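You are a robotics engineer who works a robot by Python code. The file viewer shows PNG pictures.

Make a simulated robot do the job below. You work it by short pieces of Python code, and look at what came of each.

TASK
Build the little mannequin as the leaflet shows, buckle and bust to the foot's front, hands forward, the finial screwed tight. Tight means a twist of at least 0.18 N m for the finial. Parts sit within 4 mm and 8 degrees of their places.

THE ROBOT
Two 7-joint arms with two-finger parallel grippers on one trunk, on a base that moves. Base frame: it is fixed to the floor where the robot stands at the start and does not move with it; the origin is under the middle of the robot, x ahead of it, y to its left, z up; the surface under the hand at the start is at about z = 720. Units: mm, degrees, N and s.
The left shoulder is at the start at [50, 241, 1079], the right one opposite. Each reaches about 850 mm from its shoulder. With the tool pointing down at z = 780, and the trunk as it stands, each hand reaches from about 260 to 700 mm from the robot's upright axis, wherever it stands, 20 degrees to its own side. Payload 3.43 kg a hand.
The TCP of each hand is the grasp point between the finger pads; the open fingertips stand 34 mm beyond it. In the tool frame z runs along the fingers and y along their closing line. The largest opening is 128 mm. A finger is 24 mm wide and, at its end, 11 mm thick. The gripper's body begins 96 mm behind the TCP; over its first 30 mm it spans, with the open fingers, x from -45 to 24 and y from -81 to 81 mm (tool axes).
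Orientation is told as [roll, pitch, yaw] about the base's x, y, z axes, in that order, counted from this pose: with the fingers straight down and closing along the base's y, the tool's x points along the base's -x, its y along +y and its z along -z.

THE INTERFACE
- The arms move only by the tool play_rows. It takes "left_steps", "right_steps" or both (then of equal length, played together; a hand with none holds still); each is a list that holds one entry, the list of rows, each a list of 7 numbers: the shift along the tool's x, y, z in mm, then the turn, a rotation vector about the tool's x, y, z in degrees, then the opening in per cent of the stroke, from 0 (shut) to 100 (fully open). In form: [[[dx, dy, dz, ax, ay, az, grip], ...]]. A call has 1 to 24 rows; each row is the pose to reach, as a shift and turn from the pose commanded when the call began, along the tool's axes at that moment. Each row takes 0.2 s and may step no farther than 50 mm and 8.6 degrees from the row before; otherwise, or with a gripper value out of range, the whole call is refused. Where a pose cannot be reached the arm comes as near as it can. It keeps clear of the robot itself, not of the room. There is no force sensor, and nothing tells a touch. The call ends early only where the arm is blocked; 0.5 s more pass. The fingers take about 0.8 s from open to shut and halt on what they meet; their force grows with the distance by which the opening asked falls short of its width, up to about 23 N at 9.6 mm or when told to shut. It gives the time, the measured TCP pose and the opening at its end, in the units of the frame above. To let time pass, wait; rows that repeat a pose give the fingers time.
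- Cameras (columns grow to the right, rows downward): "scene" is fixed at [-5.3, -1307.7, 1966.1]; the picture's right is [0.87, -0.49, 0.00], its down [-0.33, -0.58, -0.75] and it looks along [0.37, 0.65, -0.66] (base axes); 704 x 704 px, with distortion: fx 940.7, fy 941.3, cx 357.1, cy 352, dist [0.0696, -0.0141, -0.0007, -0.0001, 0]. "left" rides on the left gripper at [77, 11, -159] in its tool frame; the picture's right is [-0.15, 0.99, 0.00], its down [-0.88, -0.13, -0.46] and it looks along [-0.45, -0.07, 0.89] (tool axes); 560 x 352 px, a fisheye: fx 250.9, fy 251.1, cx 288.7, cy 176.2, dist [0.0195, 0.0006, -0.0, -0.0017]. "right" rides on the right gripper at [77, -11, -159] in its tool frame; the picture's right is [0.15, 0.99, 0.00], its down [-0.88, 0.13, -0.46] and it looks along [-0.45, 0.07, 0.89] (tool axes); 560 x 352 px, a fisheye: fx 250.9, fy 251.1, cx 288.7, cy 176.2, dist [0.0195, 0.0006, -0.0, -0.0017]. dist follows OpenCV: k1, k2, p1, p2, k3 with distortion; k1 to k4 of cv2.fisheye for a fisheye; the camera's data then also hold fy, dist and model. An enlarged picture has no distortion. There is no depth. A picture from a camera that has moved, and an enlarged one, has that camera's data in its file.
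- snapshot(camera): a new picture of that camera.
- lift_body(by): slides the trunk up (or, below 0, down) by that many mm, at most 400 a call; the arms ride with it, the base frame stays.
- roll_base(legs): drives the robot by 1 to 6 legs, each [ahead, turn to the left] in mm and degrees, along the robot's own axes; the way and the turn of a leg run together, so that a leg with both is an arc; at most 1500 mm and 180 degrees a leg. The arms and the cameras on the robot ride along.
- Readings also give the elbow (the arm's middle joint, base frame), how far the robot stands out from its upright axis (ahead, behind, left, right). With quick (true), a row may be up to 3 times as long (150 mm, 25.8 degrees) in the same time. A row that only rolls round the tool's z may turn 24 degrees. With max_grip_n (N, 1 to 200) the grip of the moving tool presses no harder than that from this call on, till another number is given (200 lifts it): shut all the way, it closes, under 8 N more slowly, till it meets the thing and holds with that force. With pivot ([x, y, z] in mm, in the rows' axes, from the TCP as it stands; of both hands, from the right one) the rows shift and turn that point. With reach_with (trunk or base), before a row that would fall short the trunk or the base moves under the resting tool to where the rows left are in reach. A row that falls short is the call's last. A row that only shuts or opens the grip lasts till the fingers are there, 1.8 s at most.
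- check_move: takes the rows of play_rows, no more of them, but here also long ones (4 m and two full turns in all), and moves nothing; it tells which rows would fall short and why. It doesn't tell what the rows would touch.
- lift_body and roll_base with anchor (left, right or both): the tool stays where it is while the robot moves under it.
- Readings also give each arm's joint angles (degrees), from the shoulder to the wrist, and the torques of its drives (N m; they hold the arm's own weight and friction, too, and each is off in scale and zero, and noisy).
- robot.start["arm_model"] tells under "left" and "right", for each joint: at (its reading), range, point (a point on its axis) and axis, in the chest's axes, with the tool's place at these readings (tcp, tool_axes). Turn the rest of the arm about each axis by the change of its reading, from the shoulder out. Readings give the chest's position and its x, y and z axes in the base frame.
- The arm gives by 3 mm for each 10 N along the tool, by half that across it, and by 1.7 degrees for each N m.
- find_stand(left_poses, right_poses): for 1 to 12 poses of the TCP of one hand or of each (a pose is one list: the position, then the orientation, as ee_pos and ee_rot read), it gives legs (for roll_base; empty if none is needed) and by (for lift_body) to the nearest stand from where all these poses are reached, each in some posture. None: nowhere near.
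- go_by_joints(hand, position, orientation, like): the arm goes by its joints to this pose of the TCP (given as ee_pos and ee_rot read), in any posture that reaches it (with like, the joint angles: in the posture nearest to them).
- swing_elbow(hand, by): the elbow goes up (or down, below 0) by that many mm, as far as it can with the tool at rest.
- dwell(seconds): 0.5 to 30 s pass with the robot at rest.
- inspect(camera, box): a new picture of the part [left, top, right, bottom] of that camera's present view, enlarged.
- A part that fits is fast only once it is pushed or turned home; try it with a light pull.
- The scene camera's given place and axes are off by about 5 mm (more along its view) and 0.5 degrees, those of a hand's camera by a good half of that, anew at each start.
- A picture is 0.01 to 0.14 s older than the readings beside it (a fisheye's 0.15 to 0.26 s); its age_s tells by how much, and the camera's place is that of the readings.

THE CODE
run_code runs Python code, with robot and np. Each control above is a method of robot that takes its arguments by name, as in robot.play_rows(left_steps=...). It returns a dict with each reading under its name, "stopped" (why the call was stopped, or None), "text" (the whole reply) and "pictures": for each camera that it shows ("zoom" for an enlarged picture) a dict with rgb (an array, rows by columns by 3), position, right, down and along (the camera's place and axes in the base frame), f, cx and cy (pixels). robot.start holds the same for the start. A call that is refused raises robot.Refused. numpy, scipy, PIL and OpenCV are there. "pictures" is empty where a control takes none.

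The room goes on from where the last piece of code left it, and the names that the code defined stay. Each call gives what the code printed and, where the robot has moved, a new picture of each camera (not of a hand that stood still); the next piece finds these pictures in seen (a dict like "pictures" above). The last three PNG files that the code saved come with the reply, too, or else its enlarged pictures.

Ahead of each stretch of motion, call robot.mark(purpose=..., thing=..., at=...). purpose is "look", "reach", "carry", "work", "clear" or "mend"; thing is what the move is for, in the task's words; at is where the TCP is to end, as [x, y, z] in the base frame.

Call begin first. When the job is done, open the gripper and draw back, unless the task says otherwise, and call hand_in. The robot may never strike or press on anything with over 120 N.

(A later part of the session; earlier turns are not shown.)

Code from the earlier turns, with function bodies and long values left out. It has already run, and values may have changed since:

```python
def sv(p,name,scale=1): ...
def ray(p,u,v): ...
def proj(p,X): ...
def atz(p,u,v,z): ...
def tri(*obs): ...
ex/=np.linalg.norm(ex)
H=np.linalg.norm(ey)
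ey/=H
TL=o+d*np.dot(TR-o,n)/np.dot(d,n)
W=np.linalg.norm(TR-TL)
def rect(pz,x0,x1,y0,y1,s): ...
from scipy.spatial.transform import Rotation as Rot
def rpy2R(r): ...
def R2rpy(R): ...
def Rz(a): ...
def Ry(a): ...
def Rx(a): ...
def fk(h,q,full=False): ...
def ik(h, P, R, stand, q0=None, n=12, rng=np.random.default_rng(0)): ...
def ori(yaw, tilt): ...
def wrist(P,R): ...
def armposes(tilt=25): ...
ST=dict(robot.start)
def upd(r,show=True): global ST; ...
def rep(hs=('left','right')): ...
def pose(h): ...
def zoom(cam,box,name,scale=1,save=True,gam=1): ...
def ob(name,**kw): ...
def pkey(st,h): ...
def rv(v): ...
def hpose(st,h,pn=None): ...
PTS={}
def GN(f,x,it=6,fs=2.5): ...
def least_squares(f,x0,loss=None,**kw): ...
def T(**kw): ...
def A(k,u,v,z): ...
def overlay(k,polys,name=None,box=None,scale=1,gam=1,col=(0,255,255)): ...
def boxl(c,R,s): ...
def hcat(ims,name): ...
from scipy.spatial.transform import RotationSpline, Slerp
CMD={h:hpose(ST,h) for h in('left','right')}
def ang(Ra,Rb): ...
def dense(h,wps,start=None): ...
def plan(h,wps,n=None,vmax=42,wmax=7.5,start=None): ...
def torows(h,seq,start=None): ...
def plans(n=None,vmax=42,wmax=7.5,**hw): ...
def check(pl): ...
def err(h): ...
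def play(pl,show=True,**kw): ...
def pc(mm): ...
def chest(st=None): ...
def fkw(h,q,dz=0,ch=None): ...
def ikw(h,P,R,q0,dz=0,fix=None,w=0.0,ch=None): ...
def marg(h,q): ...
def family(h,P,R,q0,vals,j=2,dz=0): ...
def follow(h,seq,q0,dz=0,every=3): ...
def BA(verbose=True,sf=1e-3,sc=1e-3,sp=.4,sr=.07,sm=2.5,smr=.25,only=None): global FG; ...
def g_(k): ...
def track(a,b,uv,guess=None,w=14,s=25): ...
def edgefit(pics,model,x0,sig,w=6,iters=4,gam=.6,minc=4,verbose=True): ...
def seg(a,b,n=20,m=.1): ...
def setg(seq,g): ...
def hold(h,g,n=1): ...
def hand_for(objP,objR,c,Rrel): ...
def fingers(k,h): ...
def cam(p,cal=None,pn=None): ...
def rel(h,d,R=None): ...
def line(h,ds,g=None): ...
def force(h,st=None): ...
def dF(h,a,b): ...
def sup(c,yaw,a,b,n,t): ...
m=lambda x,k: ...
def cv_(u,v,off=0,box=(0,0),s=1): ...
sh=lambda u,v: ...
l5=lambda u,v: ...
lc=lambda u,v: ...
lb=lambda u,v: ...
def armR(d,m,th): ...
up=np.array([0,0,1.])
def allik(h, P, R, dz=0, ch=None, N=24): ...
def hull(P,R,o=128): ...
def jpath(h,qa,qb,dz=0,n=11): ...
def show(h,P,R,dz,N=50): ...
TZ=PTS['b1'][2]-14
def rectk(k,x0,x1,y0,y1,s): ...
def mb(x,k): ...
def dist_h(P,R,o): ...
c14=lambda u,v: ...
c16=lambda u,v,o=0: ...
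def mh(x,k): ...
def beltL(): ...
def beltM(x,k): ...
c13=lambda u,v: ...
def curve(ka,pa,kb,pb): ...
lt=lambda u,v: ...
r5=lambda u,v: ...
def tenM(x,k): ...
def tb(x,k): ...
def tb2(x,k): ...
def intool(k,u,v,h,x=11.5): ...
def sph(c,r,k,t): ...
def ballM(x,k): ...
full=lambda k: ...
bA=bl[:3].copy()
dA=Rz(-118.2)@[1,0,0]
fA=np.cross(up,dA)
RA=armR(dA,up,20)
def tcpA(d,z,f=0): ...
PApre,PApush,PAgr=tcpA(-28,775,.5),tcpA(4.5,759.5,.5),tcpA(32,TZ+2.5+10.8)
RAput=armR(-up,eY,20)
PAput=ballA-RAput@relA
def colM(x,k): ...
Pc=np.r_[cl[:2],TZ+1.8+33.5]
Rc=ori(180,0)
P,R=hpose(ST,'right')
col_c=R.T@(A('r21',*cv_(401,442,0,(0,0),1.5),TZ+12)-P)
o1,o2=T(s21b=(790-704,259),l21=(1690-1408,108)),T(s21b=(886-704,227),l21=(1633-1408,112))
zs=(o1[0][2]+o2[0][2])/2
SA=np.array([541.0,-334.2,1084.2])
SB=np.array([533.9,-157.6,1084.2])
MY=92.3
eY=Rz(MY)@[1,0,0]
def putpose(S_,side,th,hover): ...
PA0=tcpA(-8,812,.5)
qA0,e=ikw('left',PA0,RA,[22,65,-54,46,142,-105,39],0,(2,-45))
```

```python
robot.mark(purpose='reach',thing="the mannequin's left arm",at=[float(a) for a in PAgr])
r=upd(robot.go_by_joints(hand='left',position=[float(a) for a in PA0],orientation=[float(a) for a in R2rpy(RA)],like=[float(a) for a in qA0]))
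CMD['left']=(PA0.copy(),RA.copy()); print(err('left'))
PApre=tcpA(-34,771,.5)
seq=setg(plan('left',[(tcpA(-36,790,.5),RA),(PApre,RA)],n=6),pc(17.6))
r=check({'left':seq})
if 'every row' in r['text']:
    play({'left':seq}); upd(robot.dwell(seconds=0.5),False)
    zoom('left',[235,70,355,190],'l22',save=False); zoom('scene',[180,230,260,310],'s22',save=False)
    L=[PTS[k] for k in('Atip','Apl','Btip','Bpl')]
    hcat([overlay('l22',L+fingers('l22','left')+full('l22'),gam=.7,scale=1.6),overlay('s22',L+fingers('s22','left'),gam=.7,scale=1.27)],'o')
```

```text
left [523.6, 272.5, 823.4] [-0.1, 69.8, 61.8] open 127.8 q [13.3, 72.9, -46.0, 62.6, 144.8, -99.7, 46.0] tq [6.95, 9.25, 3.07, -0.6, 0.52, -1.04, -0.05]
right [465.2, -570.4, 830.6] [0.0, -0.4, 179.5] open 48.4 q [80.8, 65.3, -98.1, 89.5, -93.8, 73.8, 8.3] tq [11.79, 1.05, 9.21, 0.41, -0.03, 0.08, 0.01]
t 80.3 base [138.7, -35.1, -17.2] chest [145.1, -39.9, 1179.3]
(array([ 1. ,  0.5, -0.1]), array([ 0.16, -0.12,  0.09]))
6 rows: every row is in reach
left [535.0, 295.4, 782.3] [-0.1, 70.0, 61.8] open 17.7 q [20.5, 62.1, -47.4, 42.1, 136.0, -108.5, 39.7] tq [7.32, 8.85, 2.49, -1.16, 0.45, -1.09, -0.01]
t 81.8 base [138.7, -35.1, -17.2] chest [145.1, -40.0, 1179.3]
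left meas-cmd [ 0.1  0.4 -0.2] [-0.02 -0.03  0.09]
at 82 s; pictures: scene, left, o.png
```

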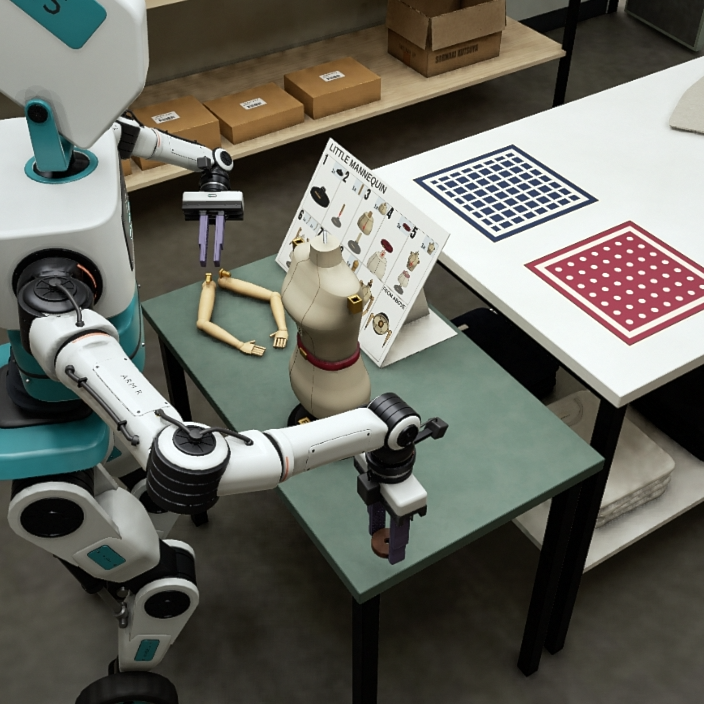

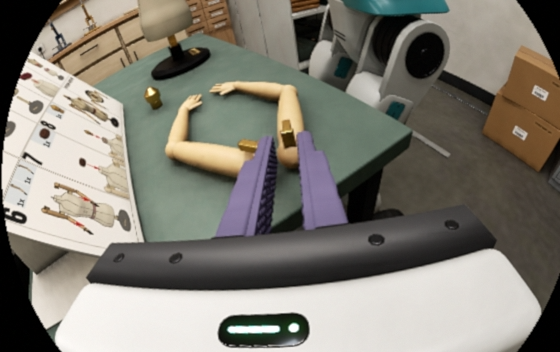

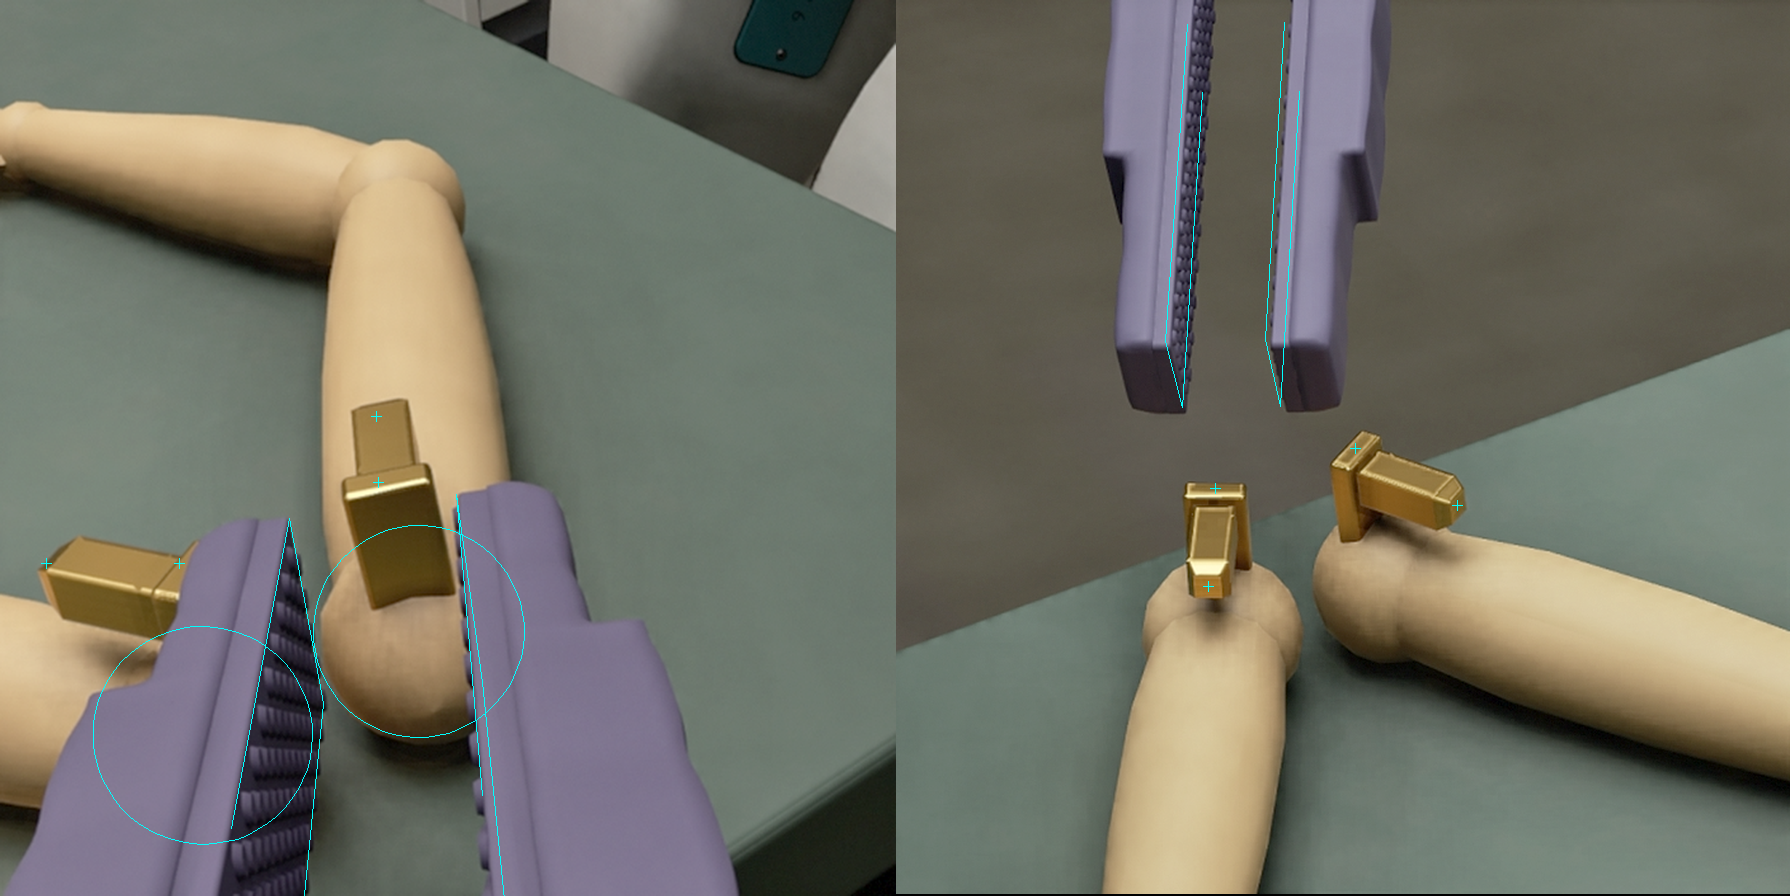

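```python
PApush=tcpA(4.5,759.8,-.3)
play({'left':plan('left',[(PApush,RA)],n=5)},show=False)
robot.mark(purpose='work',thing="the other arm, eased aside to make room for a finger",at=[float(a) for a in PApush])
play({'left':[(PApush,RA,pc(g)) for g in (24,32,40,48,56,62,62)]})
zoom('left',[175,60,365,230],'l23',save=False); zoom('scene',[185,245,305,365],'s23',save=False)
hcat([overlay('l23',L+full('l23'),gam=.7,scale=1.6),overlay('s23',L,gam=.7,scale=1.27)],'o')
```

```text
left [514.7, 261.4, 772.4] [-0.2, 69.8, 61.7] open 61.9 q [13.3, 64.8, -46.0, 54.9, 139.6, -99.4, 42.6] tq [6.39, 8.83, 3.19, -0.21, 0.57, -0.89, 0.04]
t 86.5 base [138.7, -35.1, -17.2] chest [145.2, -40.0, 1179.3]
left meas-cmd [-1.3 -0.   1.1] [ 0.14 -0.16  0.09]
at 87 s; pictures: scene, left, o.png
```

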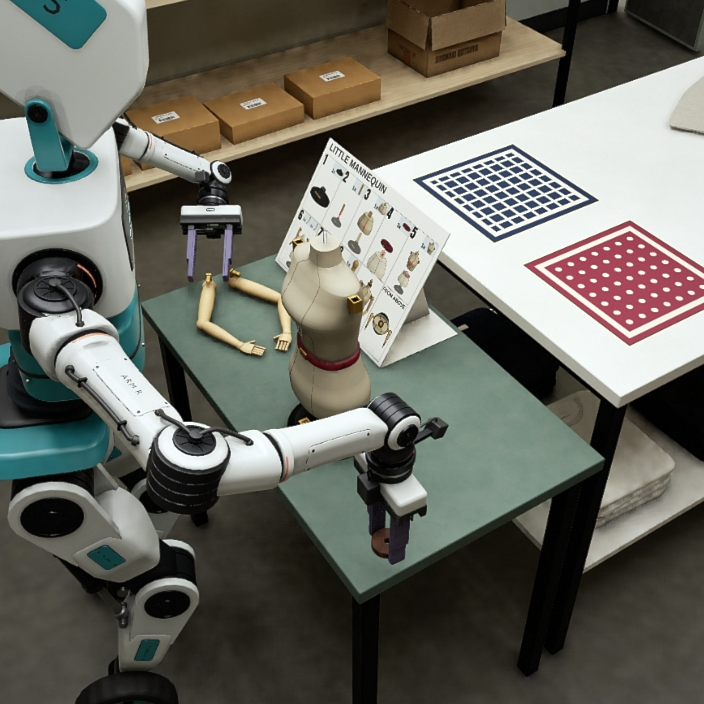

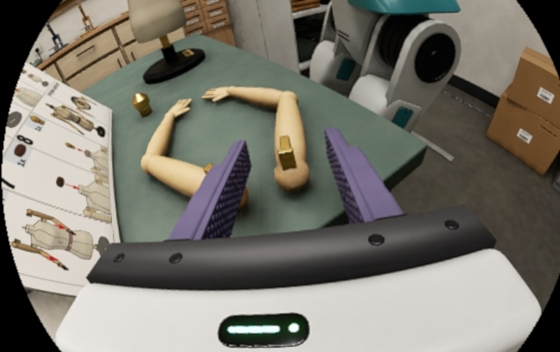

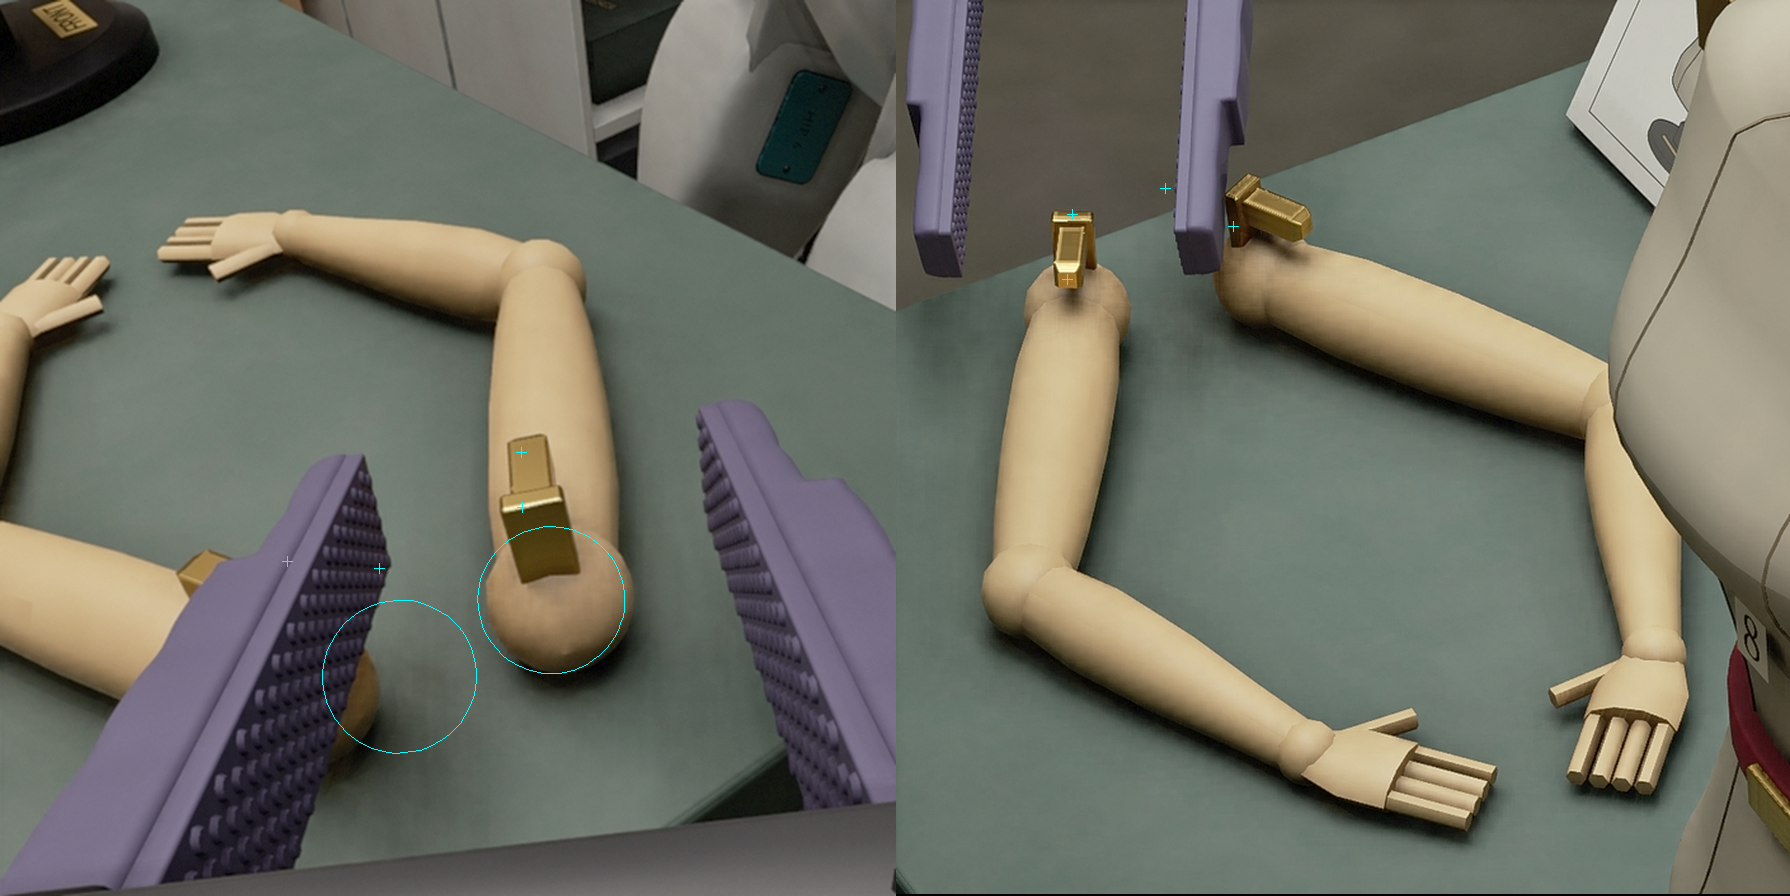

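```python
P,R=hpose(ST,'left'); b_=R.T@(A('l23',*c16(560,598),bA[2])-P); e_=R.T@(A('l23',*c16(543,283),732.5)-P); print('ball, elbow in tool',b_,e_)
fo=-.3+b_[1]*float(RA[:,1]@fA); print(fo)
PAgr=tcpA(32,TZ+2.5+10.8,fo)
robot.mark(purpose='reach',thing="the mannequin's left arm",at=[float(a) for a in PAgr])
seq=[(PApush,RA,pc(38))]*2+[(tcpA(d,z,fo),RA,pc(38)) for d,z in [(8,758),(15,752.5),(23,744),(29,737),(32,TZ+13.3)]]
r=check({'left':seq}); play({'left':seq})
play({'left':hold('left',0)})
zoom('left',[235,90,355,240],'l24',save=False); zoom('scene',[170,235,250,315],'s24',save=False)
hcat([overlay('l24',L[:2]+full('l24')[:1],gam=.7,scale=1.6),overlay('s24',L[:2],gam=.7,scale=1.27)],'o')
```

```text
ball, elbow in tool [-26.21   0.46  38.01] [ 15.73   2.63 158.29]
-0.760193383484435
7 rows: every row is in reach
left [504.3, 237.5, 744.9] [-0.2, 69.8, 61.7] open 37.8 q [11.4, 62.0, -46.4, 56.3, 138.6, -95.2, 42.0] tq [6.03, 8.39, 2.95, 0.03, 0.52, -0.82, -0.04]
t 89.0 base [138.7, -35.1, -17.2] chest [145.2, -40.0, 1179.3]
left meas-cmd [1.7 0.1 0.6] [ 0.14 -0.16  0.09]
left [504.3, 237.6, 744.8] [-0.2, 69.8, 61.7] open 28.4 q [11.4, 61.9, -46.4, 56.3, 138.6, -95.2, 42.0] tq [6.4, 8.5, 2.73, 0.3, 0.6, -0.96, 0.0]
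t 89.7 base [138.7, -35.1, -17.2] chest [145.2, -40.0, 1179.3]
left meas-cmd [1.7 0.2 0.5] [ 0.14 -0.16  0.09]
at 90 s; pictures: scene, left, o.png
```

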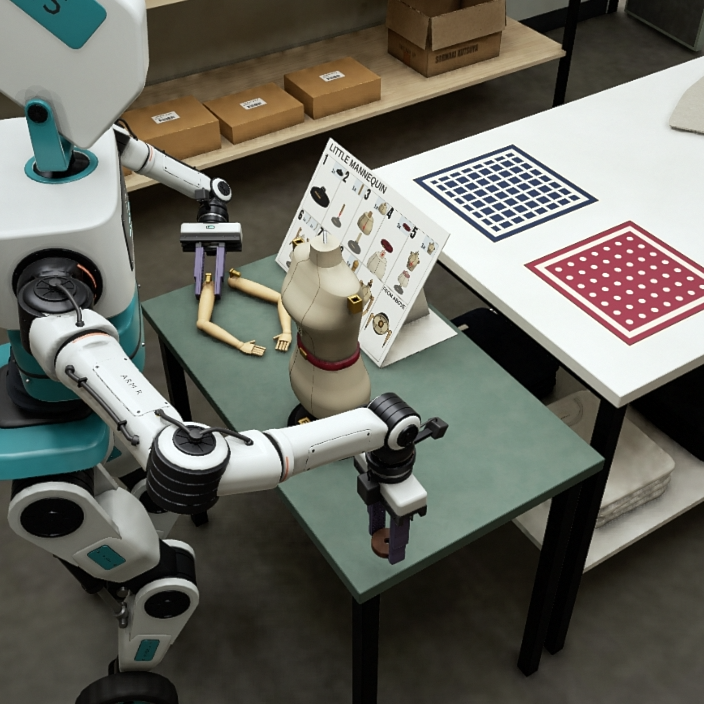

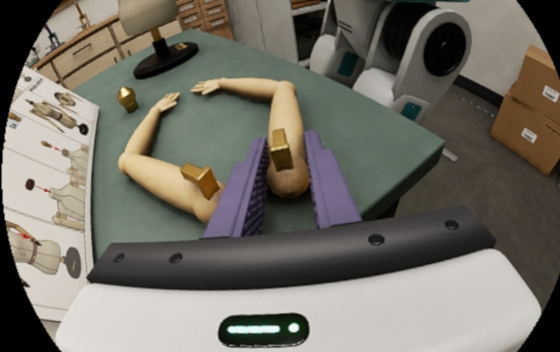

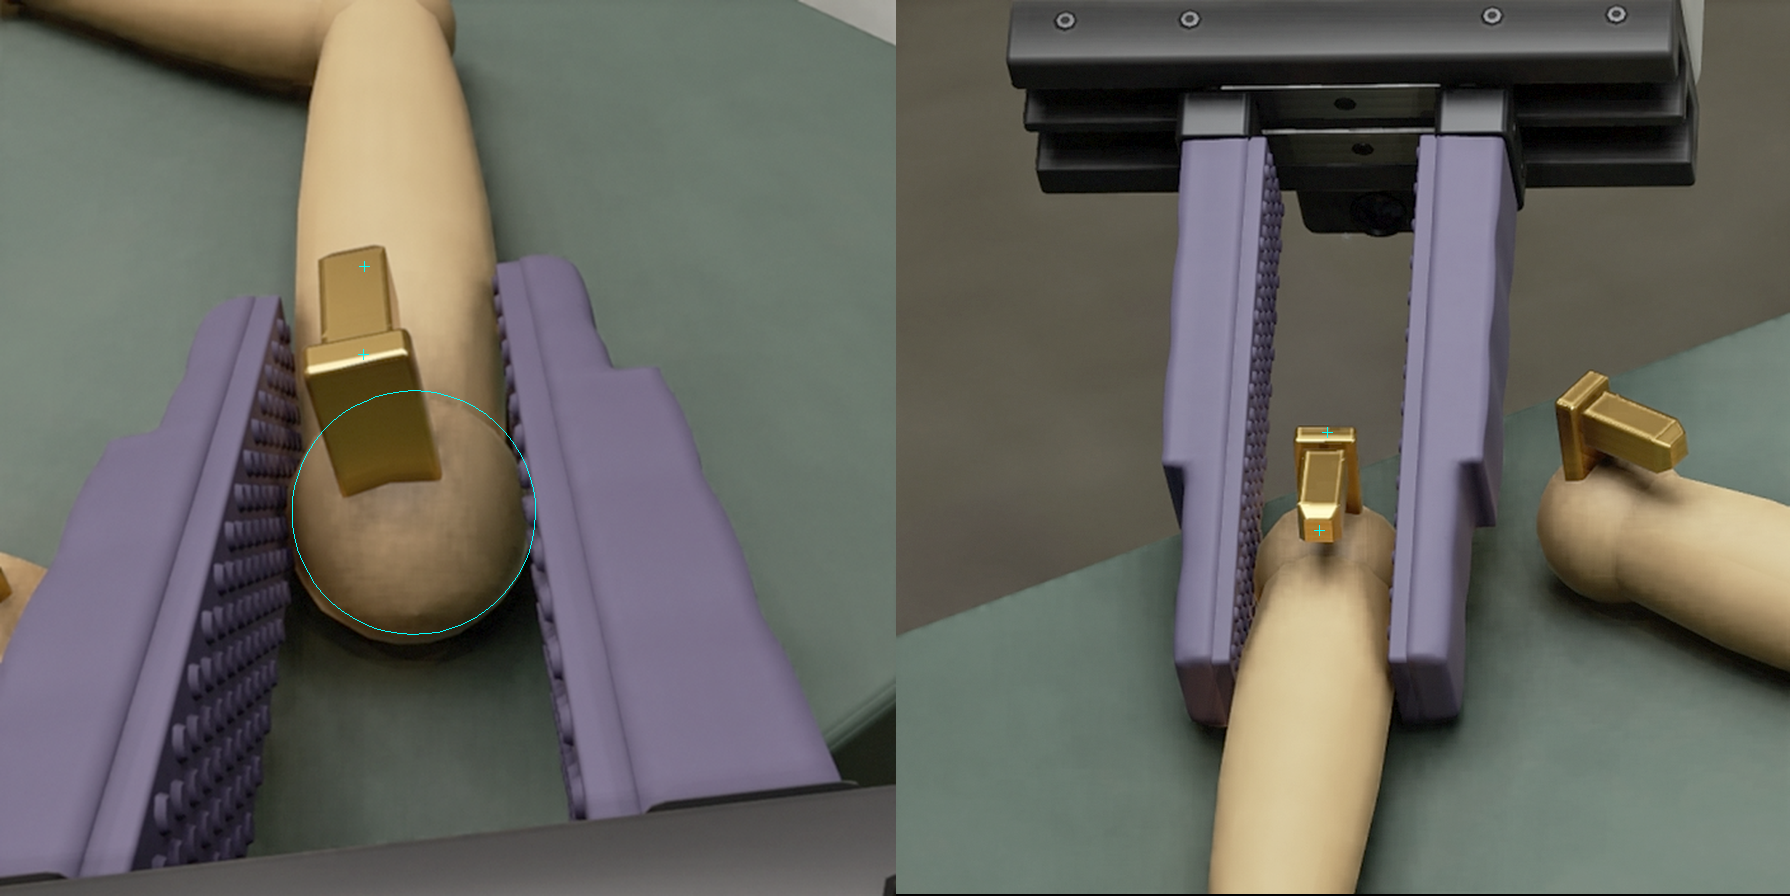

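```python
def sil(c,R,s,k,axis=None,n=12,m=.12,bev=.3):
    o=cam(k)['position']; h=np.array(s)/2; ol=R.T@(o-c); out=[]
    for a in range(3):
        if axis is not None and a not in axis: continue
        b,e=[i for i in range(3) if i!=a]
        for sb in(-1,1):
            for se in(-1,1):
                vb=sb*ol[b]>h[b]; ve=se*ol[e]>h[e]
                p=np.zeros(3);p[b]=sb*(h[b]-bev);p[e]=se*(h[e]-bev); q=p.copy();p[a]=-h[a];q[a]=h[a]
                out.append((vb!=ve,c+(R@seg(p,q,n,m).T).T,(a,sb,se)))
    return out
HK=dict(pw=8.,pl=21.,t=4.,w=11.,top=5.8)
def hookboxes(O,R,H=None):
    H=H or HK   # R columns: d (to the peg's tip), f, m (medial)
    return [(O+R@[(H['pl']-3)/2,0,0],R,[H['pl']-3,H['pw'],H['pw']]),(O+R@[-H['t']/2,0,(H['top']-10)/2],R,[H['t'],H['w'],H['top']+10]),(O+R@[H['pl']-.05,0,0],R,[.1,H['pw']-2.4,H['pw']-2.4])]
def hookL(O,R): return sum([boxl(*b) for b in hookboxes(O,R)],[])
def hookfit(pics,O0,R0h,sig,skip=lambda k,bi,tag:False,w=7,free=False):
    vis={k:[[v for v,_,_ in sil(*b,k)] for b in hookboxes(O0,R0h)] for k in pics}
    def M(x,k):
        H=dict(HK); 
        if free: H.update(pw=x[6],w=x[7],top=x[8],t=x[9])
        out=[]
        for bi,b in enumerate(hookboxes(x[:3],R0h@rv(x[3:6]),H)[:2]):
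            for (v,Lp,tag),v0 in zip(sil(*b,k),vis[k][bi]):
                if not v0 or skip(k,bi,tag): continue
                if bi==0 and tag[0]!=0: continue
                if bi==1 and tag[0]!=2 and tag[2]==-1: continue
                out.append(Lp)
        return out
    x0=np.r_[O0,0,0,0]; 
    if free: x0=np.r_[x0,HK['pw'],HK['w'],HK['top'],HK['t']]; sig=np.r_[sig,.5,.5,.5,.5]
    x=edgefit(pics,M,x0,np.array(sig,float),w=w,minc=3,gam=.7)
    if free: HK.update(pw=x[6],w=x[7],top=x[8],t=x[9])
    return x[:3],R0h@rv(x[3:6])
Rh0=np.stack([dA,fA,up],1)@rv([-2.6,1.2,0]); O0=PTS['Atip']-21*Rh0[:,0]
OA,RhA=hookfit(['s3hooks','l5a','l1cn'],O0,Rh0,[1,1,1,3,3,2],free=True); print(HK,RhA,np.degrees(np.arcsin(RhA[2])))
print('tip',OA+21*RhA[:,0],PTS['Atip'])
hcat([overlay('s3hooks',hookL(OA,RhA),gam=.7,box=(160,190,290,350),scale=4.5),overlay('l5a',hookL(OA,RhA),gam=.7,box=(80,100,230,260),scale=4.5),overlay('l1cn',hookL(OA,RhA),gam=.7,box=(255,200,385,360),scale=4.5)],'o')
```

```text
fit [507.65 242.61 760.68  -0.44   2.83   1.01   8.02  11.28   5.89   0.25] rms 0.74 210
{'pw': np.float64(8.015244851313323), 'pl': 21.0, 't': np.float64(0.2494001137870108), 'w': np.float64(11.276560111271392), 'top': np.float64(5.8898514862314455)} [[-0.46  0.89  0.01]
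 [-0.89 -0.46 -0.09]
 [-0.07 -0.05  1.  ]] [-4.08 -2.99 84.94]
tip [498.03 224.   759.18] [496.55 221.08 759.88]
at 90 s; pictures: o.png
```

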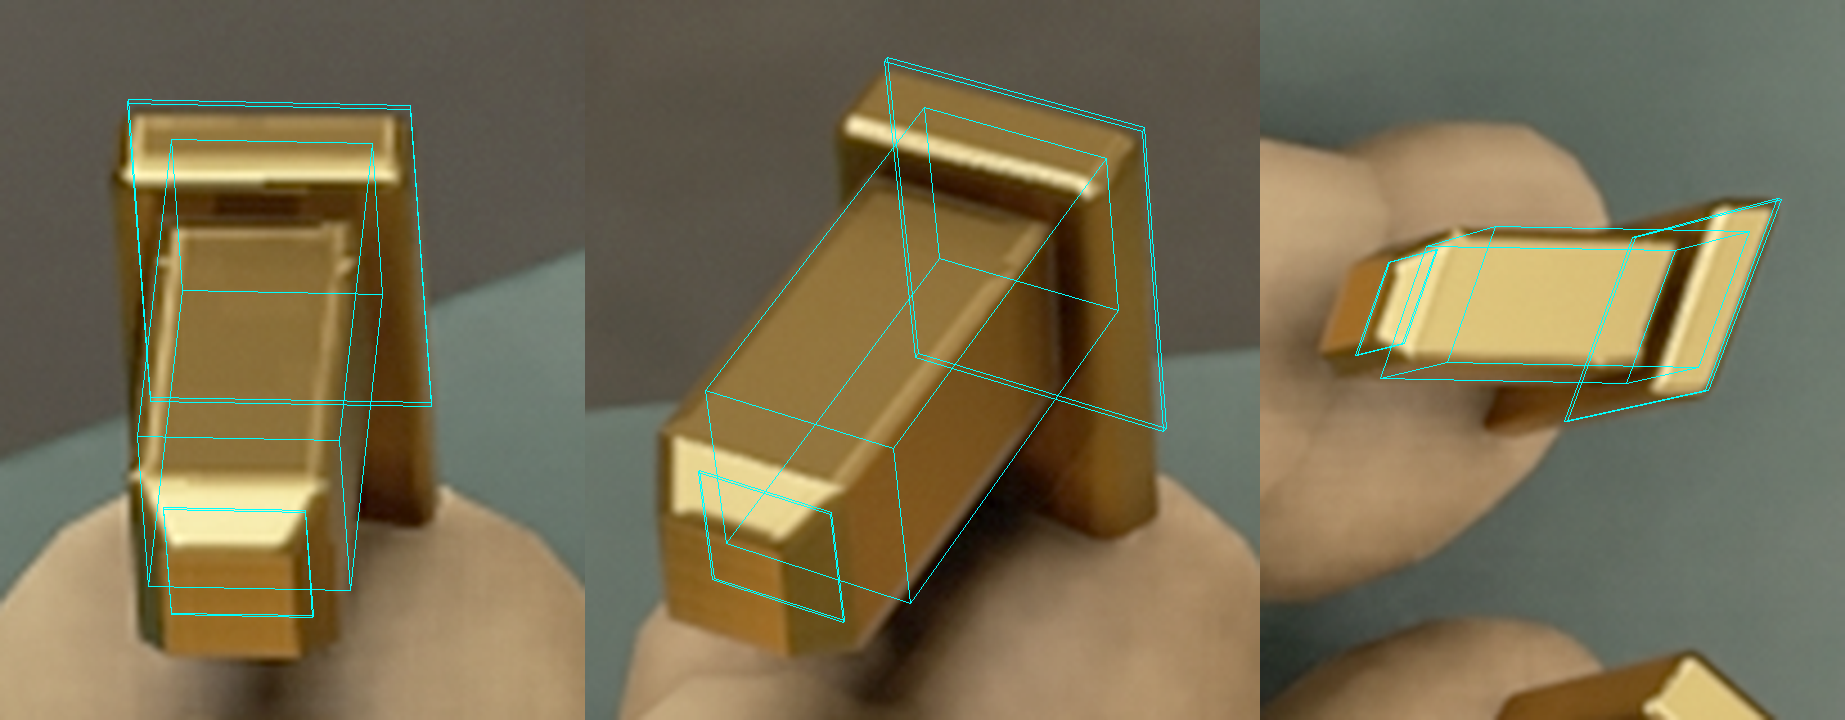

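```python
HK.update(pw=8.,pl=21.,t=4.,w=11.3,top=5.8)
Rh0=np.stack([dA,fA,up],1)@rv([-2.8,1.0,0]); O0=PTS['Atip']-21*Rh0[:,0]
def ptsfit(obs,O,R,sig):
    def f(x):
        Rr=R@rv(x[3:]); return np.r_[np.concatenate([(proj(cam(k),O+x[:3]+Rr@np.array(p,float))[0]-uv)/1.2 for k,p,uv in obs]),x/np.array(sig,float)]
    s=GN(f,np.zeros(6)); print('shift',s.x,'res',s.fun[:-6].round(1)); return O+s.x[:3],R@rv(s.x[3:])
st_A=dict(ST)
s27=lambda u,v:cv_(u,v,896,(0,0),1.27)
obs=[('s24',[21,0,0],s27(1320,529)),('s24',[-2,0,5.8],s27(1325,433)),('l24',[-2,0,5.8],c16(357,346)),('l24',[18,0,4],c16(351,252))]
OA,RhA=ptsfit(obs,O0,Rh0,[2,2,.7,.7,.5,.7])
hcat([overlay('l5a',hookL(O0,Rh0),gam=.7,box=(80,100,230,260),scale=4.3),overlay('s24',hookL(OA,RhA),gam=.7,box=(280,310,410,450),scale=4.8),overlay('l24',hookL(OA,RhA),gam=.7,box=(150,130,320,330),scale=3.5)],'o')
P,R=hpose(ST,'left'); hk_c=R.T@(OA-P); hk_R=R.T@RhA; print(hk_c,hk_R)
```

```text
shift [-0.27 -0.48  0.26 -0.01 -0.04  0.93] res [ 0.7  1.1  2.7 -1.2  0.3  0.5  2.1 -1.1]
[13.97 -1.   -7.51] [[ 0.33 -0.05  0.94]
 [-0.01 -1.   -0.05]
 [ 0.94  0.   -0.33]]
at 90 s; pictures: o.png
```

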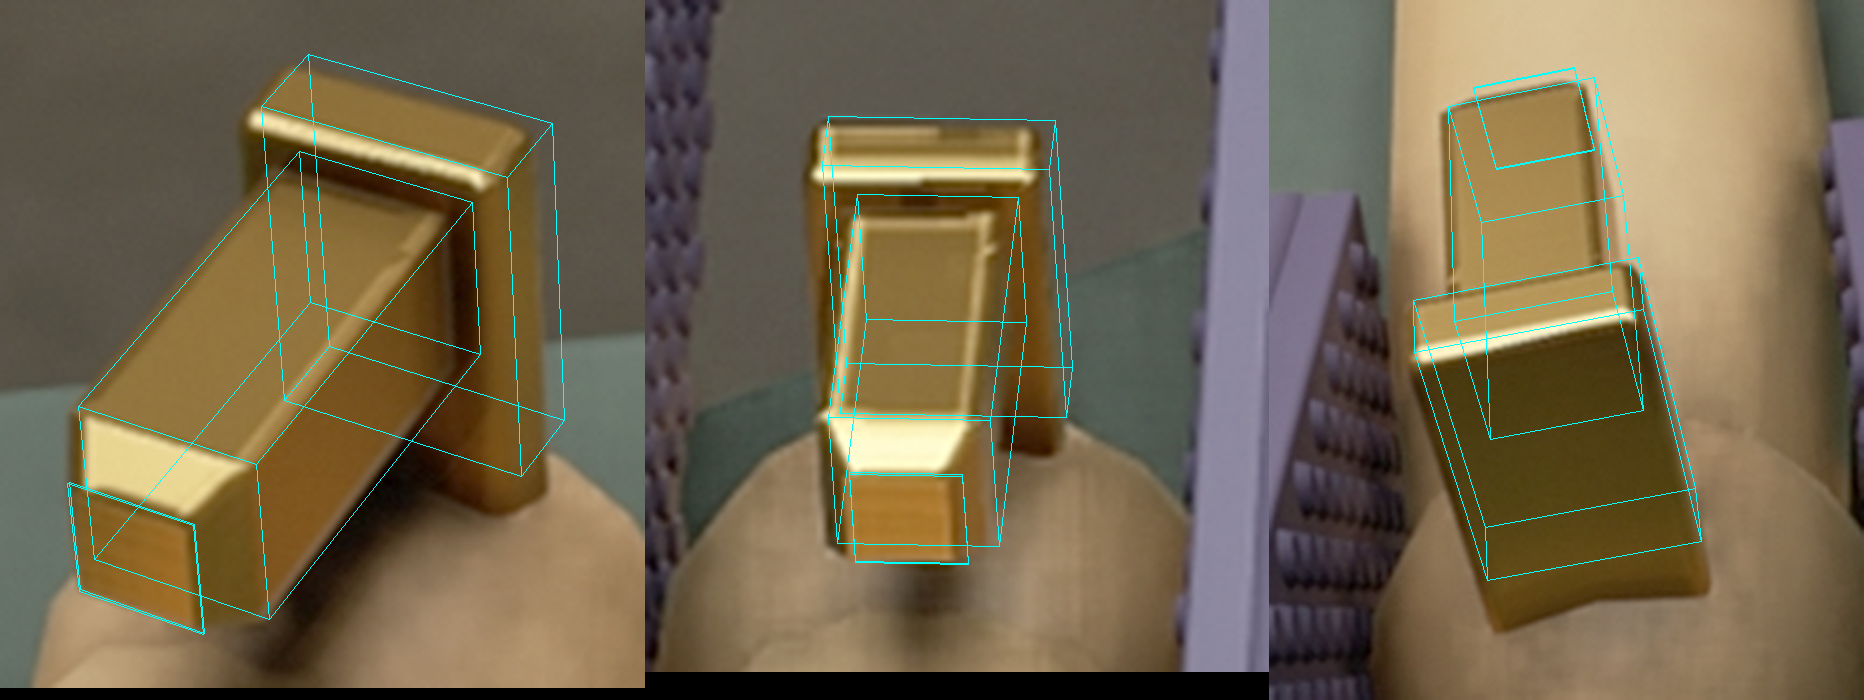

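```python
def armpts(sf=1):
    k=np.array([[3,0,-25,15],[40,0,-25,15],[85,0,-25,14],[126,0,-25,13],[158,41*sf,-25,12],[190,82*sf,-25,9],[197,103*sf,-25,13],[206,124*sf,-25,12],[172,108*sf,-25,4],[-2,0,0,7],[10,0,0,5],[19,0,0,5]],float); return k
def d_man(X):
    Q=(Rz(-2.3)@(X-[537.5,-245.5,0]).T).T; z=X[:,2]
    zs=[719,740,741,814,815,850,920,934,965,1000,1025,1050,1084,1107,1132,1133,1159]
    a=np.interp(z,zs,[80,80,20,14,84,88,61,58,64,72,78,80,80,27,23,4,4]); bf=np.interp(z,zs,[80,80,20,14,58,62,50,44,48,62,71,54,35,26,23,4,4]); bb=np.interp(z,zs,[80,80,20,14,58,64,47,42,45,48,49,47,35,26,23,4,4])
    b=np.where(Q[:,0]<0,bf,bb); rr=(np.abs(Q[:,0]/b)**2.4+np.abs(Q[:,1]/a)**2.4)**(1/2.4); r=np.hypot(Q[:,0],Q[:,1])
    d=r*(1-1/np.maximum(rr,1e-3)); d=np.where(z>1159,np.hypot(np.maximum(d,0),z-1159),d)
    for S_ in (SA,SB): d=np.minimum(d,np.linalg.norm(np.maximum(np.abs(X-S_+[0,0,12])-[8,8,12],0),axis=1))
    return d
def d_rob(X):
    Q=(Rz(17.2)@(X-[144,-40,0]).T).T; body=np.linalg.norm(np.maximum(np.abs(Q[:,:2])-[135,170],0),axis=1)
    return body
def d_leaf(X):
    u=np.clip((X-TL)@ex,0,W); v=np.clip((X-TL)@ey,0,H); return np.linalg.norm(X-(TL+u[:,None]*ex+v[:,None]*ey),axis=1)
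def clear(seq,c,Rrel,sf=1,every=2,extra=None):
    K=armpts(sf)
    for i,(P,R,g) in enumerate(seq):
        if i%every and i!=len(seq)-1: continue
        X=P+R@c+(R@Rrel@K[:,:3].T).T; Hh=np.r_[hull(P,R,30),P+(R@np.array([[0,0,-96],[24,0,-96],[-45,0,-96],[12,26,0],[12,-26,0],[110,0,-175]]).T).T]
        print(i,P.round(0),'hand',X[7].round(0),'tab',int((X[:,2]-K[:,3]-TZ).min()),'man',int((d_man(X)-K[:,3]).min()),'rob',int((d_rob(X)-K[:,3]).min()),'leaf',int((d_leaf(X)-K[:,3]).min()),'| grip man',int(d_man(Hh).min()),'rob',int(d_rob(Hh).min()),'leaf',int(d_leaf(Hh).min()))
print(TL,W,H)
RhP=np.stack([-up,np.cross(eY,-up),eY],1)
Pi,Ri=hand_for(SA+[0,0,28],RhP,hk_c,hk_R); print(Pi,R2rpy(Ri))
P0,R0_=CMD['left']; mid=Slerp([0,1],Rot.from_matrix([R0_,Ri])); mm=lambda s:mid(s).as_matrix()
wps=[(P0+[-3,-5,60],R0_),([480,150,960],mm(.25)),([450,0,1100],mm(.62)),([425,-170,1140],mm(.95)),([428,-310,1135],Ri),([490,-375,1125],Ri),(Pi,Ri)]
seq=plan('left',wps,vmax=40,wmax=7.5); clear(seq,hk_c,hk_R); follow('left',seq,ST['left_joint angles'],every=4); r=check({'left':seq})
```

```text
[830.23 277.43 982.42] 416.78502236010576 298.3235662974735
[ 541.88 -349.87 1109.71] [  0.87 -19.19 -90.86]
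0 [502. 237. 758.] hand [518.  -0. 739.] tab 7 man 153 rob 116 leaf 167 | grip man 366 rob 193 leaf 66
2 [497. 225. 836.] hand [507. -13. 819.] tab 87 man 138 rob 106 leaf 197 | grip man 341 rob 182 leaf 103
4 [490. 197. 894.] hand [460. -39. 885.] tab 141 man 133 rob 80 leaf 233 | grip man 326 rob 161 leaf 139
6 [484. 169. 935.] hand [412. -59. 927.] tab 172 man 154 rob 60 leaf 259 | grip man 306 rob 144 leaf 179
8 [477. 134. 980.] hand [366. -77. 969.] tab 205 man 168 rob 47 leaf 290 | grip man 265 rob 127 leaf 196
10 [ 469.   99. 1023.] hand [ 324.  -89. 1000.] tab 234 man 183 rob 36 leaf 319 | grip man 220 rob 115 leaf 247
12 [ 462.   63. 1059.] hand [ 291.  -98. 1015.] tab 255 man 194 rob 10 leaf 346 | grip man 184 rob 113 leaf 272
14 [ 454.   24. 1088.] hand [ 268. -107. 1016.] tab 268 man 165 rob -8 leaf 370 | grip man 162 rob 114 leaf 298
16 [ 446.  -19. 1108.] hand [ 256. -120. 1005.] tab 268 man 130 rob -12 leaf 390 | grip man 138 rob 117 leaf 325
18 [ 438.  -56. 1121.] hand [ 254. -129.  989.] tab 255 man 109 rob -12 leaf 404 | grip man 111 rob 101 leaf 355
20 [ 431.  -96. 1132.] hand [ 262. -142.  970.] tab 238 man 98 rob -4 leaf 397 | grip man 84 rob 84 leaf 389
22 [ 425. -156. 1140.] hand [ 280. -180.  952.] tab 220 man 63 rob 24 leaf 390 | grip man 79 rob 80 leaf 414
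24 [ 426. -235. 1139.] hand [ 296. -252.  939.] tab 207 man 35 rob 60 leaf 392 | grip man 59 rob 97 leaf 421
26 [ 429. -315. 1135.] hand [ 305. -329.  931.] tab 199 man 49 rob 107 leaf 412 | grip man 66 rob 120 leaf 438
28 [ 480. -373. 1127.] hand [ 356. -387.  923.] tab 191 man 51 rob 184 leaf 399 | grip man 41 rob 186 leaf 416
30 [ 536. -355. 1112.] hand [ 412. -369.  908.] tab 176 man 5 rob 216 leaf 344 | grip man 18 rob 235 leaf 360
31 [ 542. -350. 1110.] hand [ 418. -364.  906.] tab 174 man 1 rob 218 leaf 336 | grip man 18 rob 239 leaf 353
0 [502. 237. 758.] [ 10.  65. -46.  60. 140. -94.  43.] e 0.0 m 21 elb [ 382.  426. 1038.]
4 [490. 197. 894.] [  7.  86. -38.  94. 147. -86.  46.] e 0.0 m 17 elb [ 374.  464. 1145.]
8 [477. 134. 980.] [ 20.  83. -29. 112. 137. -90.  49.] e 0.0 m 25 elb [ 386.  459. 1140.]
12 [ 462.   63. 1059.] [  46.   61.  -27.  121.  129. -103.   62.] e 0.0 m 12 elb [ 465.  392. 1082.]
16 [ 446.  -19. 1108.] [  69.   37.  -36.  122.  120. -109.   64.] e 0.0 m 6 elb [ 550.  272. 1104.]
20 [ 431.  -96. 1132.] [  82.   18.  -43.  120.  107. -112.   52.] e 0.0 m 3 elb [ 573.  169. 1151.]
24 [ 426. -235. 1139.] [  90.   -2.  -55.  102.   88. -108.   31.] e 0.0 m 7 elb [ 551.   56. 1193.]
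28 [ 480. -373. 1127.] [ 96. -20. -61.  62.  79. -97.   7.] e 0.0 m 3 elb [ 498.  -24. 1221.]
31 [ 542. -350. 1110.] [ 94. -14. -62.  60.  79. -96.  -1.] e 0.0 m 9 elb [ 519.    1. 1208.]
32 rows: every row is in reach
at 90 s; pictures: scene
```

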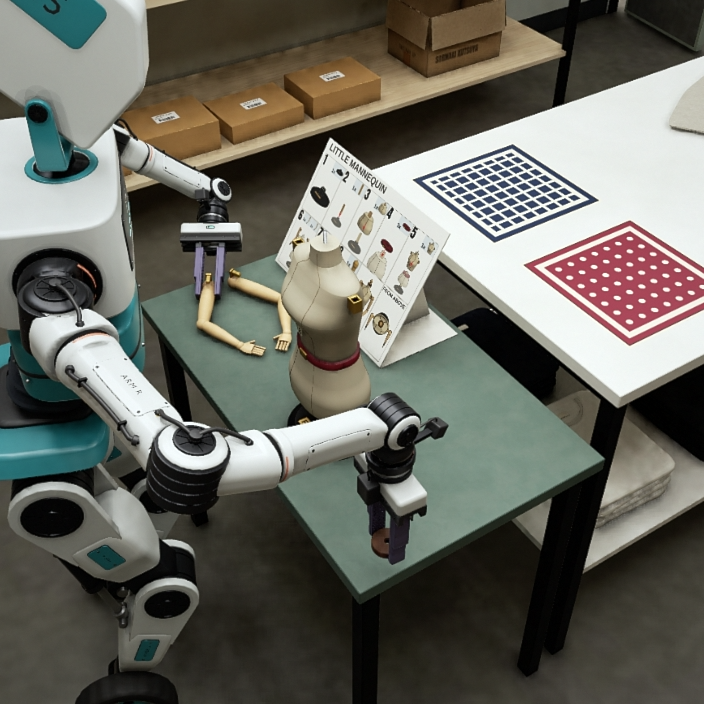

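```python
wps=[(P0+[0,-4,60],R0_),([515,160,950],mm(.25)),([530,30,1080],mm(.62)),([485,-90,1135],mm(.9)),([436,-210,1145],Ri),([442,-320,1140],Ri),([497,-368,1130],Ri),(Pi+[-4,-3,6],Ri),(Pi,Ri)]
seq=plan('left',wps,vmax=40,wmax=7.5); clear(seq,hk_c,hk_R); follow('left',seq,ST['left_joint angles'],every=4); r=check({'left':seq})
```

```text
0 [503. 237. 757.] hand [519.  -0. 739.] tab 7 man 153 rob 117 leaf 167 | grip man 366 rob 194 leaf 66
2 [503. 227. 835.] hand [513. -11. 819.] tab 86 man 139 rob 112 leaf 191 | grip man 342 rob 188 leaf 98
4 [508. 202. 890.] hand [477. -35. 880.] tab 136 man 130 rob 98 leaf 215 | grip man 328 rob 178 leaf 121
6 [512. 177. 927.] hand [441. -51. 919.] tab 163 man 143 rob 89 leaf 230 | grip man 313 rob 172 leaf 150
8 [517. 147. 968.] hand [407. -65. 957.] tab 193 man 151 rob 86 leaf 248 | grip man 273 rob 168 leaf 156
10 [ 522.  116. 1005.] hand [378. -73. 983.] tab 216 man 157 rob 83 leaf 264 | grip man 234 rob 170 leaf 196
12 [ 526.   85. 1037.] hand [357. -77. 994.] tab 233 man 167 rob 66 leaf 278 | grip man 198 rob 172 leaf 204
14 [ 529.   52. 1065.] hand [344. -81. 994.] tab 245 man 166 rob 55 leaf 292 | grip man 164 rob 178 leaf 220
16 [ 529.   16. 1089.] hand [339. -87. 989.] tab 251 man 141 rob 52 leaf 307 | grip man 131 rob 185 leaf 244
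18 [ 518.  -17. 1110.] hand [333. -91. 979.] tab 245 man 111 rob 48 leaf 328 | grip man 105 rob 167 leaf 281
20 [ 500.  -54. 1126.] hand [ 329. -102.  967.] tab 235 man 79 rob 48 leaf 334 | grip man 82 rob 141 leaf 327
22 [ 473. -114. 1138.] hand [ 326. -140.  953.] tab 221 man 49 rob 56 leaf 347 | grip man 39 rob 115 leaf 370
24 [ 440. -185. 1144.] hand [ 314. -200.  942.] tab 210 man 24 rob 62 leaf 371 | grip man 54 rob 93 leaf 404
26 [ 437. -263. 1144.] hand [ 314. -277.  940.] tab 208 man 20 rob 85 leaf 390 | grip man 49 rob 113 leaf 421
28 [ 451. -339. 1138.] hand [ 328. -353.  934.] tab 202 man 45 rob 140 leaf 407 | grip man 57 rob 149 leaf 430
30 [ 518. -363. 1125.] hand [ 395. -377.  921.] tab 189 man 18 rob 206 leaf 366 | grip man 21 rob 220 leaf 383
32 [ 542. -350. 1110.] hand [ 418. -364.  906.] tab 174 man 1 rob 218 leaf 336 | grip man 18 rob 239 leaf 353
0 [503. 237. 757.] [ 10.  64. -46.  60. 140. -94.  43.] e 0.0 m 21 elb [ 382.  425. 1038.]
4 [508. 202. 890.] [ 11.  81. -38.  89. 144. -90.  48.] e 0.0 m 20 elb [ 380.  459. 1125.]
8 [517. 147. 968.] [ 27.  75. -31. 101. 133. -98.  49.] e 0.0 m 17 elb [ 405.  443. 1107.]
12 [ 526.   85. 1037.] [  48.   59.  -31.  107.  124. -109.   51.] e 0.0 m 6 elb [ 472.  384. 1079.]
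16 [ 529.   16. 1089.] [  66.   42.  -35.  109.  115. -116.   46.] e 0.0 m -1 elb [ 536.  301. 1096.]
20 [ 500.  -54. 1126.] [  77.   28.  -39.  114.  106. -117.   37.] e 0.0 m -2 elb [ 568.  220. 1132.]
24 [ 440. -185. 1144.] [  88.    5.  -50.  110.   91. -112.   31.] e 0.0 m 3 elb [ 564.   93. 1181.]
28 [ 451. -339. 1138.] [  95.  -16.  -59.   75.   80. -102.   15.] e 0.0 m 7 elb [ 513.   -7. 1213.]
32 [ 542. -350. 1110.] [ 93. -14. -61.  60.  77. -97.  -1.] e 0.0 m 9 elb [ 519.   -1. 1205.]
33 rows: every row is in reach
at 90 s; pictures: scene
```

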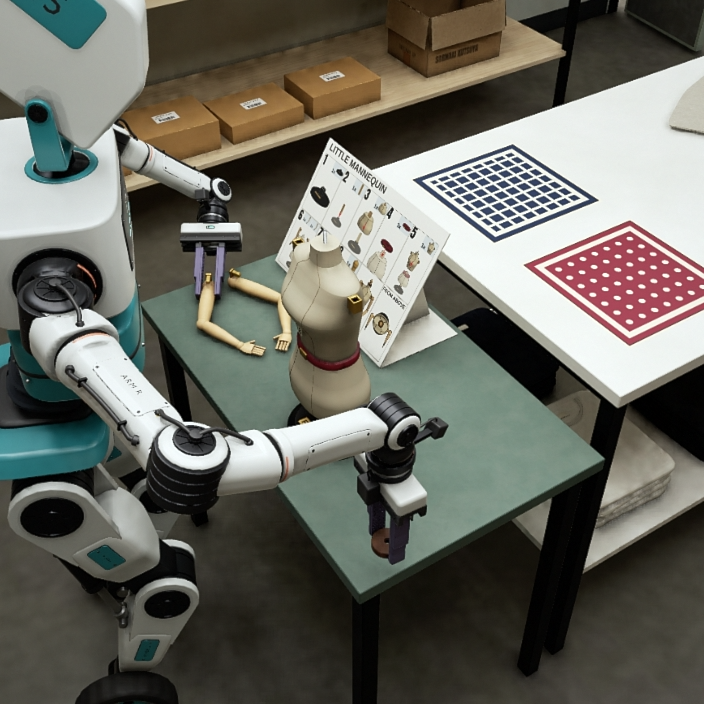

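```python
Pih=Pi+[0,-2.5,2]
wps=[(P0+[0,-4,60],R0_),([515,160,950],mm(.25)),([530,30,1080],mm(.62)),([482,-90,1135],mm(.9)),([430,-210,1145],Ri),([438,-320,1140],Ri),([497,-370,1130],Ri),(Pih+[-4,-3,6],Ri),(Pih,Ri)]
seq=plan('left',wps,vmax=40,wmax=7.5)
robot.mark(purpose='carry',thing="the mannequin's left arm",at=[float(a) for a in Pi-[0,0,28]])
r=play({'left':seq[:15]}); zoom('left',[235,90,355,240],'l25',save=False)
tr=[track('l24','l25',uv) for uv in [(193,228),(253,215),(220,303)]]; print(tr)
ok=max(np.abs(np.array(t[0])-uv).max() for t,uv in zip(tr,[(193,228),(253,215),(220,303)]))<6
if ok and not r['stopped']:
    play({'left':seq[15:]}); upd(robot.dwell(seconds=0.5),False)
    zoom('left',[235,90,355,240],'l26',save=False); zoom('scene',[325,262,385,322],'s26',save=False); zoom('left',[250,105,320,175],'l26b',save=False)
    print([track('l24','l26',uv) for uv in [(193,228),(253,215),(220,303)]])
    P,R=hpose(ST,'left'); O_=P+R@hk_c; Rh_=R@hk_R; print('tip',O_+21*Rh_[:,0],SA)
    Ls=boxl(SA-[0,0,12],Rz(MY),[15.5,15.5,24])
    hcat([overlay('l26b',hookL(O_,Rh_)+Ls,gam=.7,scale=1.6),overlay('s26',hookL(O_,Rh_)+Ls,gam=.7,scale=1.27)],'o')
    hcat([overlay('l26b',[],gam=.7,scale=1.6),overlay('s26',[],gam=.7,scale=1.27)],'o2')
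```

```text
left [528.9, 50.3, 1065.0] [-36.2, 13.0, -36.7] open 28.4 q [64.1, 55.3, -42.5, 107.6, 122.6, -107.6, 45.2] tq [11.18, 2.33, 4.73, -0.75, 0.7, 0.46, 0.0]
t 93.2 base [138.6, -35.1, -17.2] chest [143.0, -38.0, 1178.7]
left meas-cmd [-0.5 -0.9 -0.3] [-0.41  0.23  0.26]
[((190.8, 231.5), 0.74), ((242.7, 190.0), 0.46), ((245.0, 308.6), 0.58)]
at 93 s; pictures: scene, left, 271_zoom.png
```

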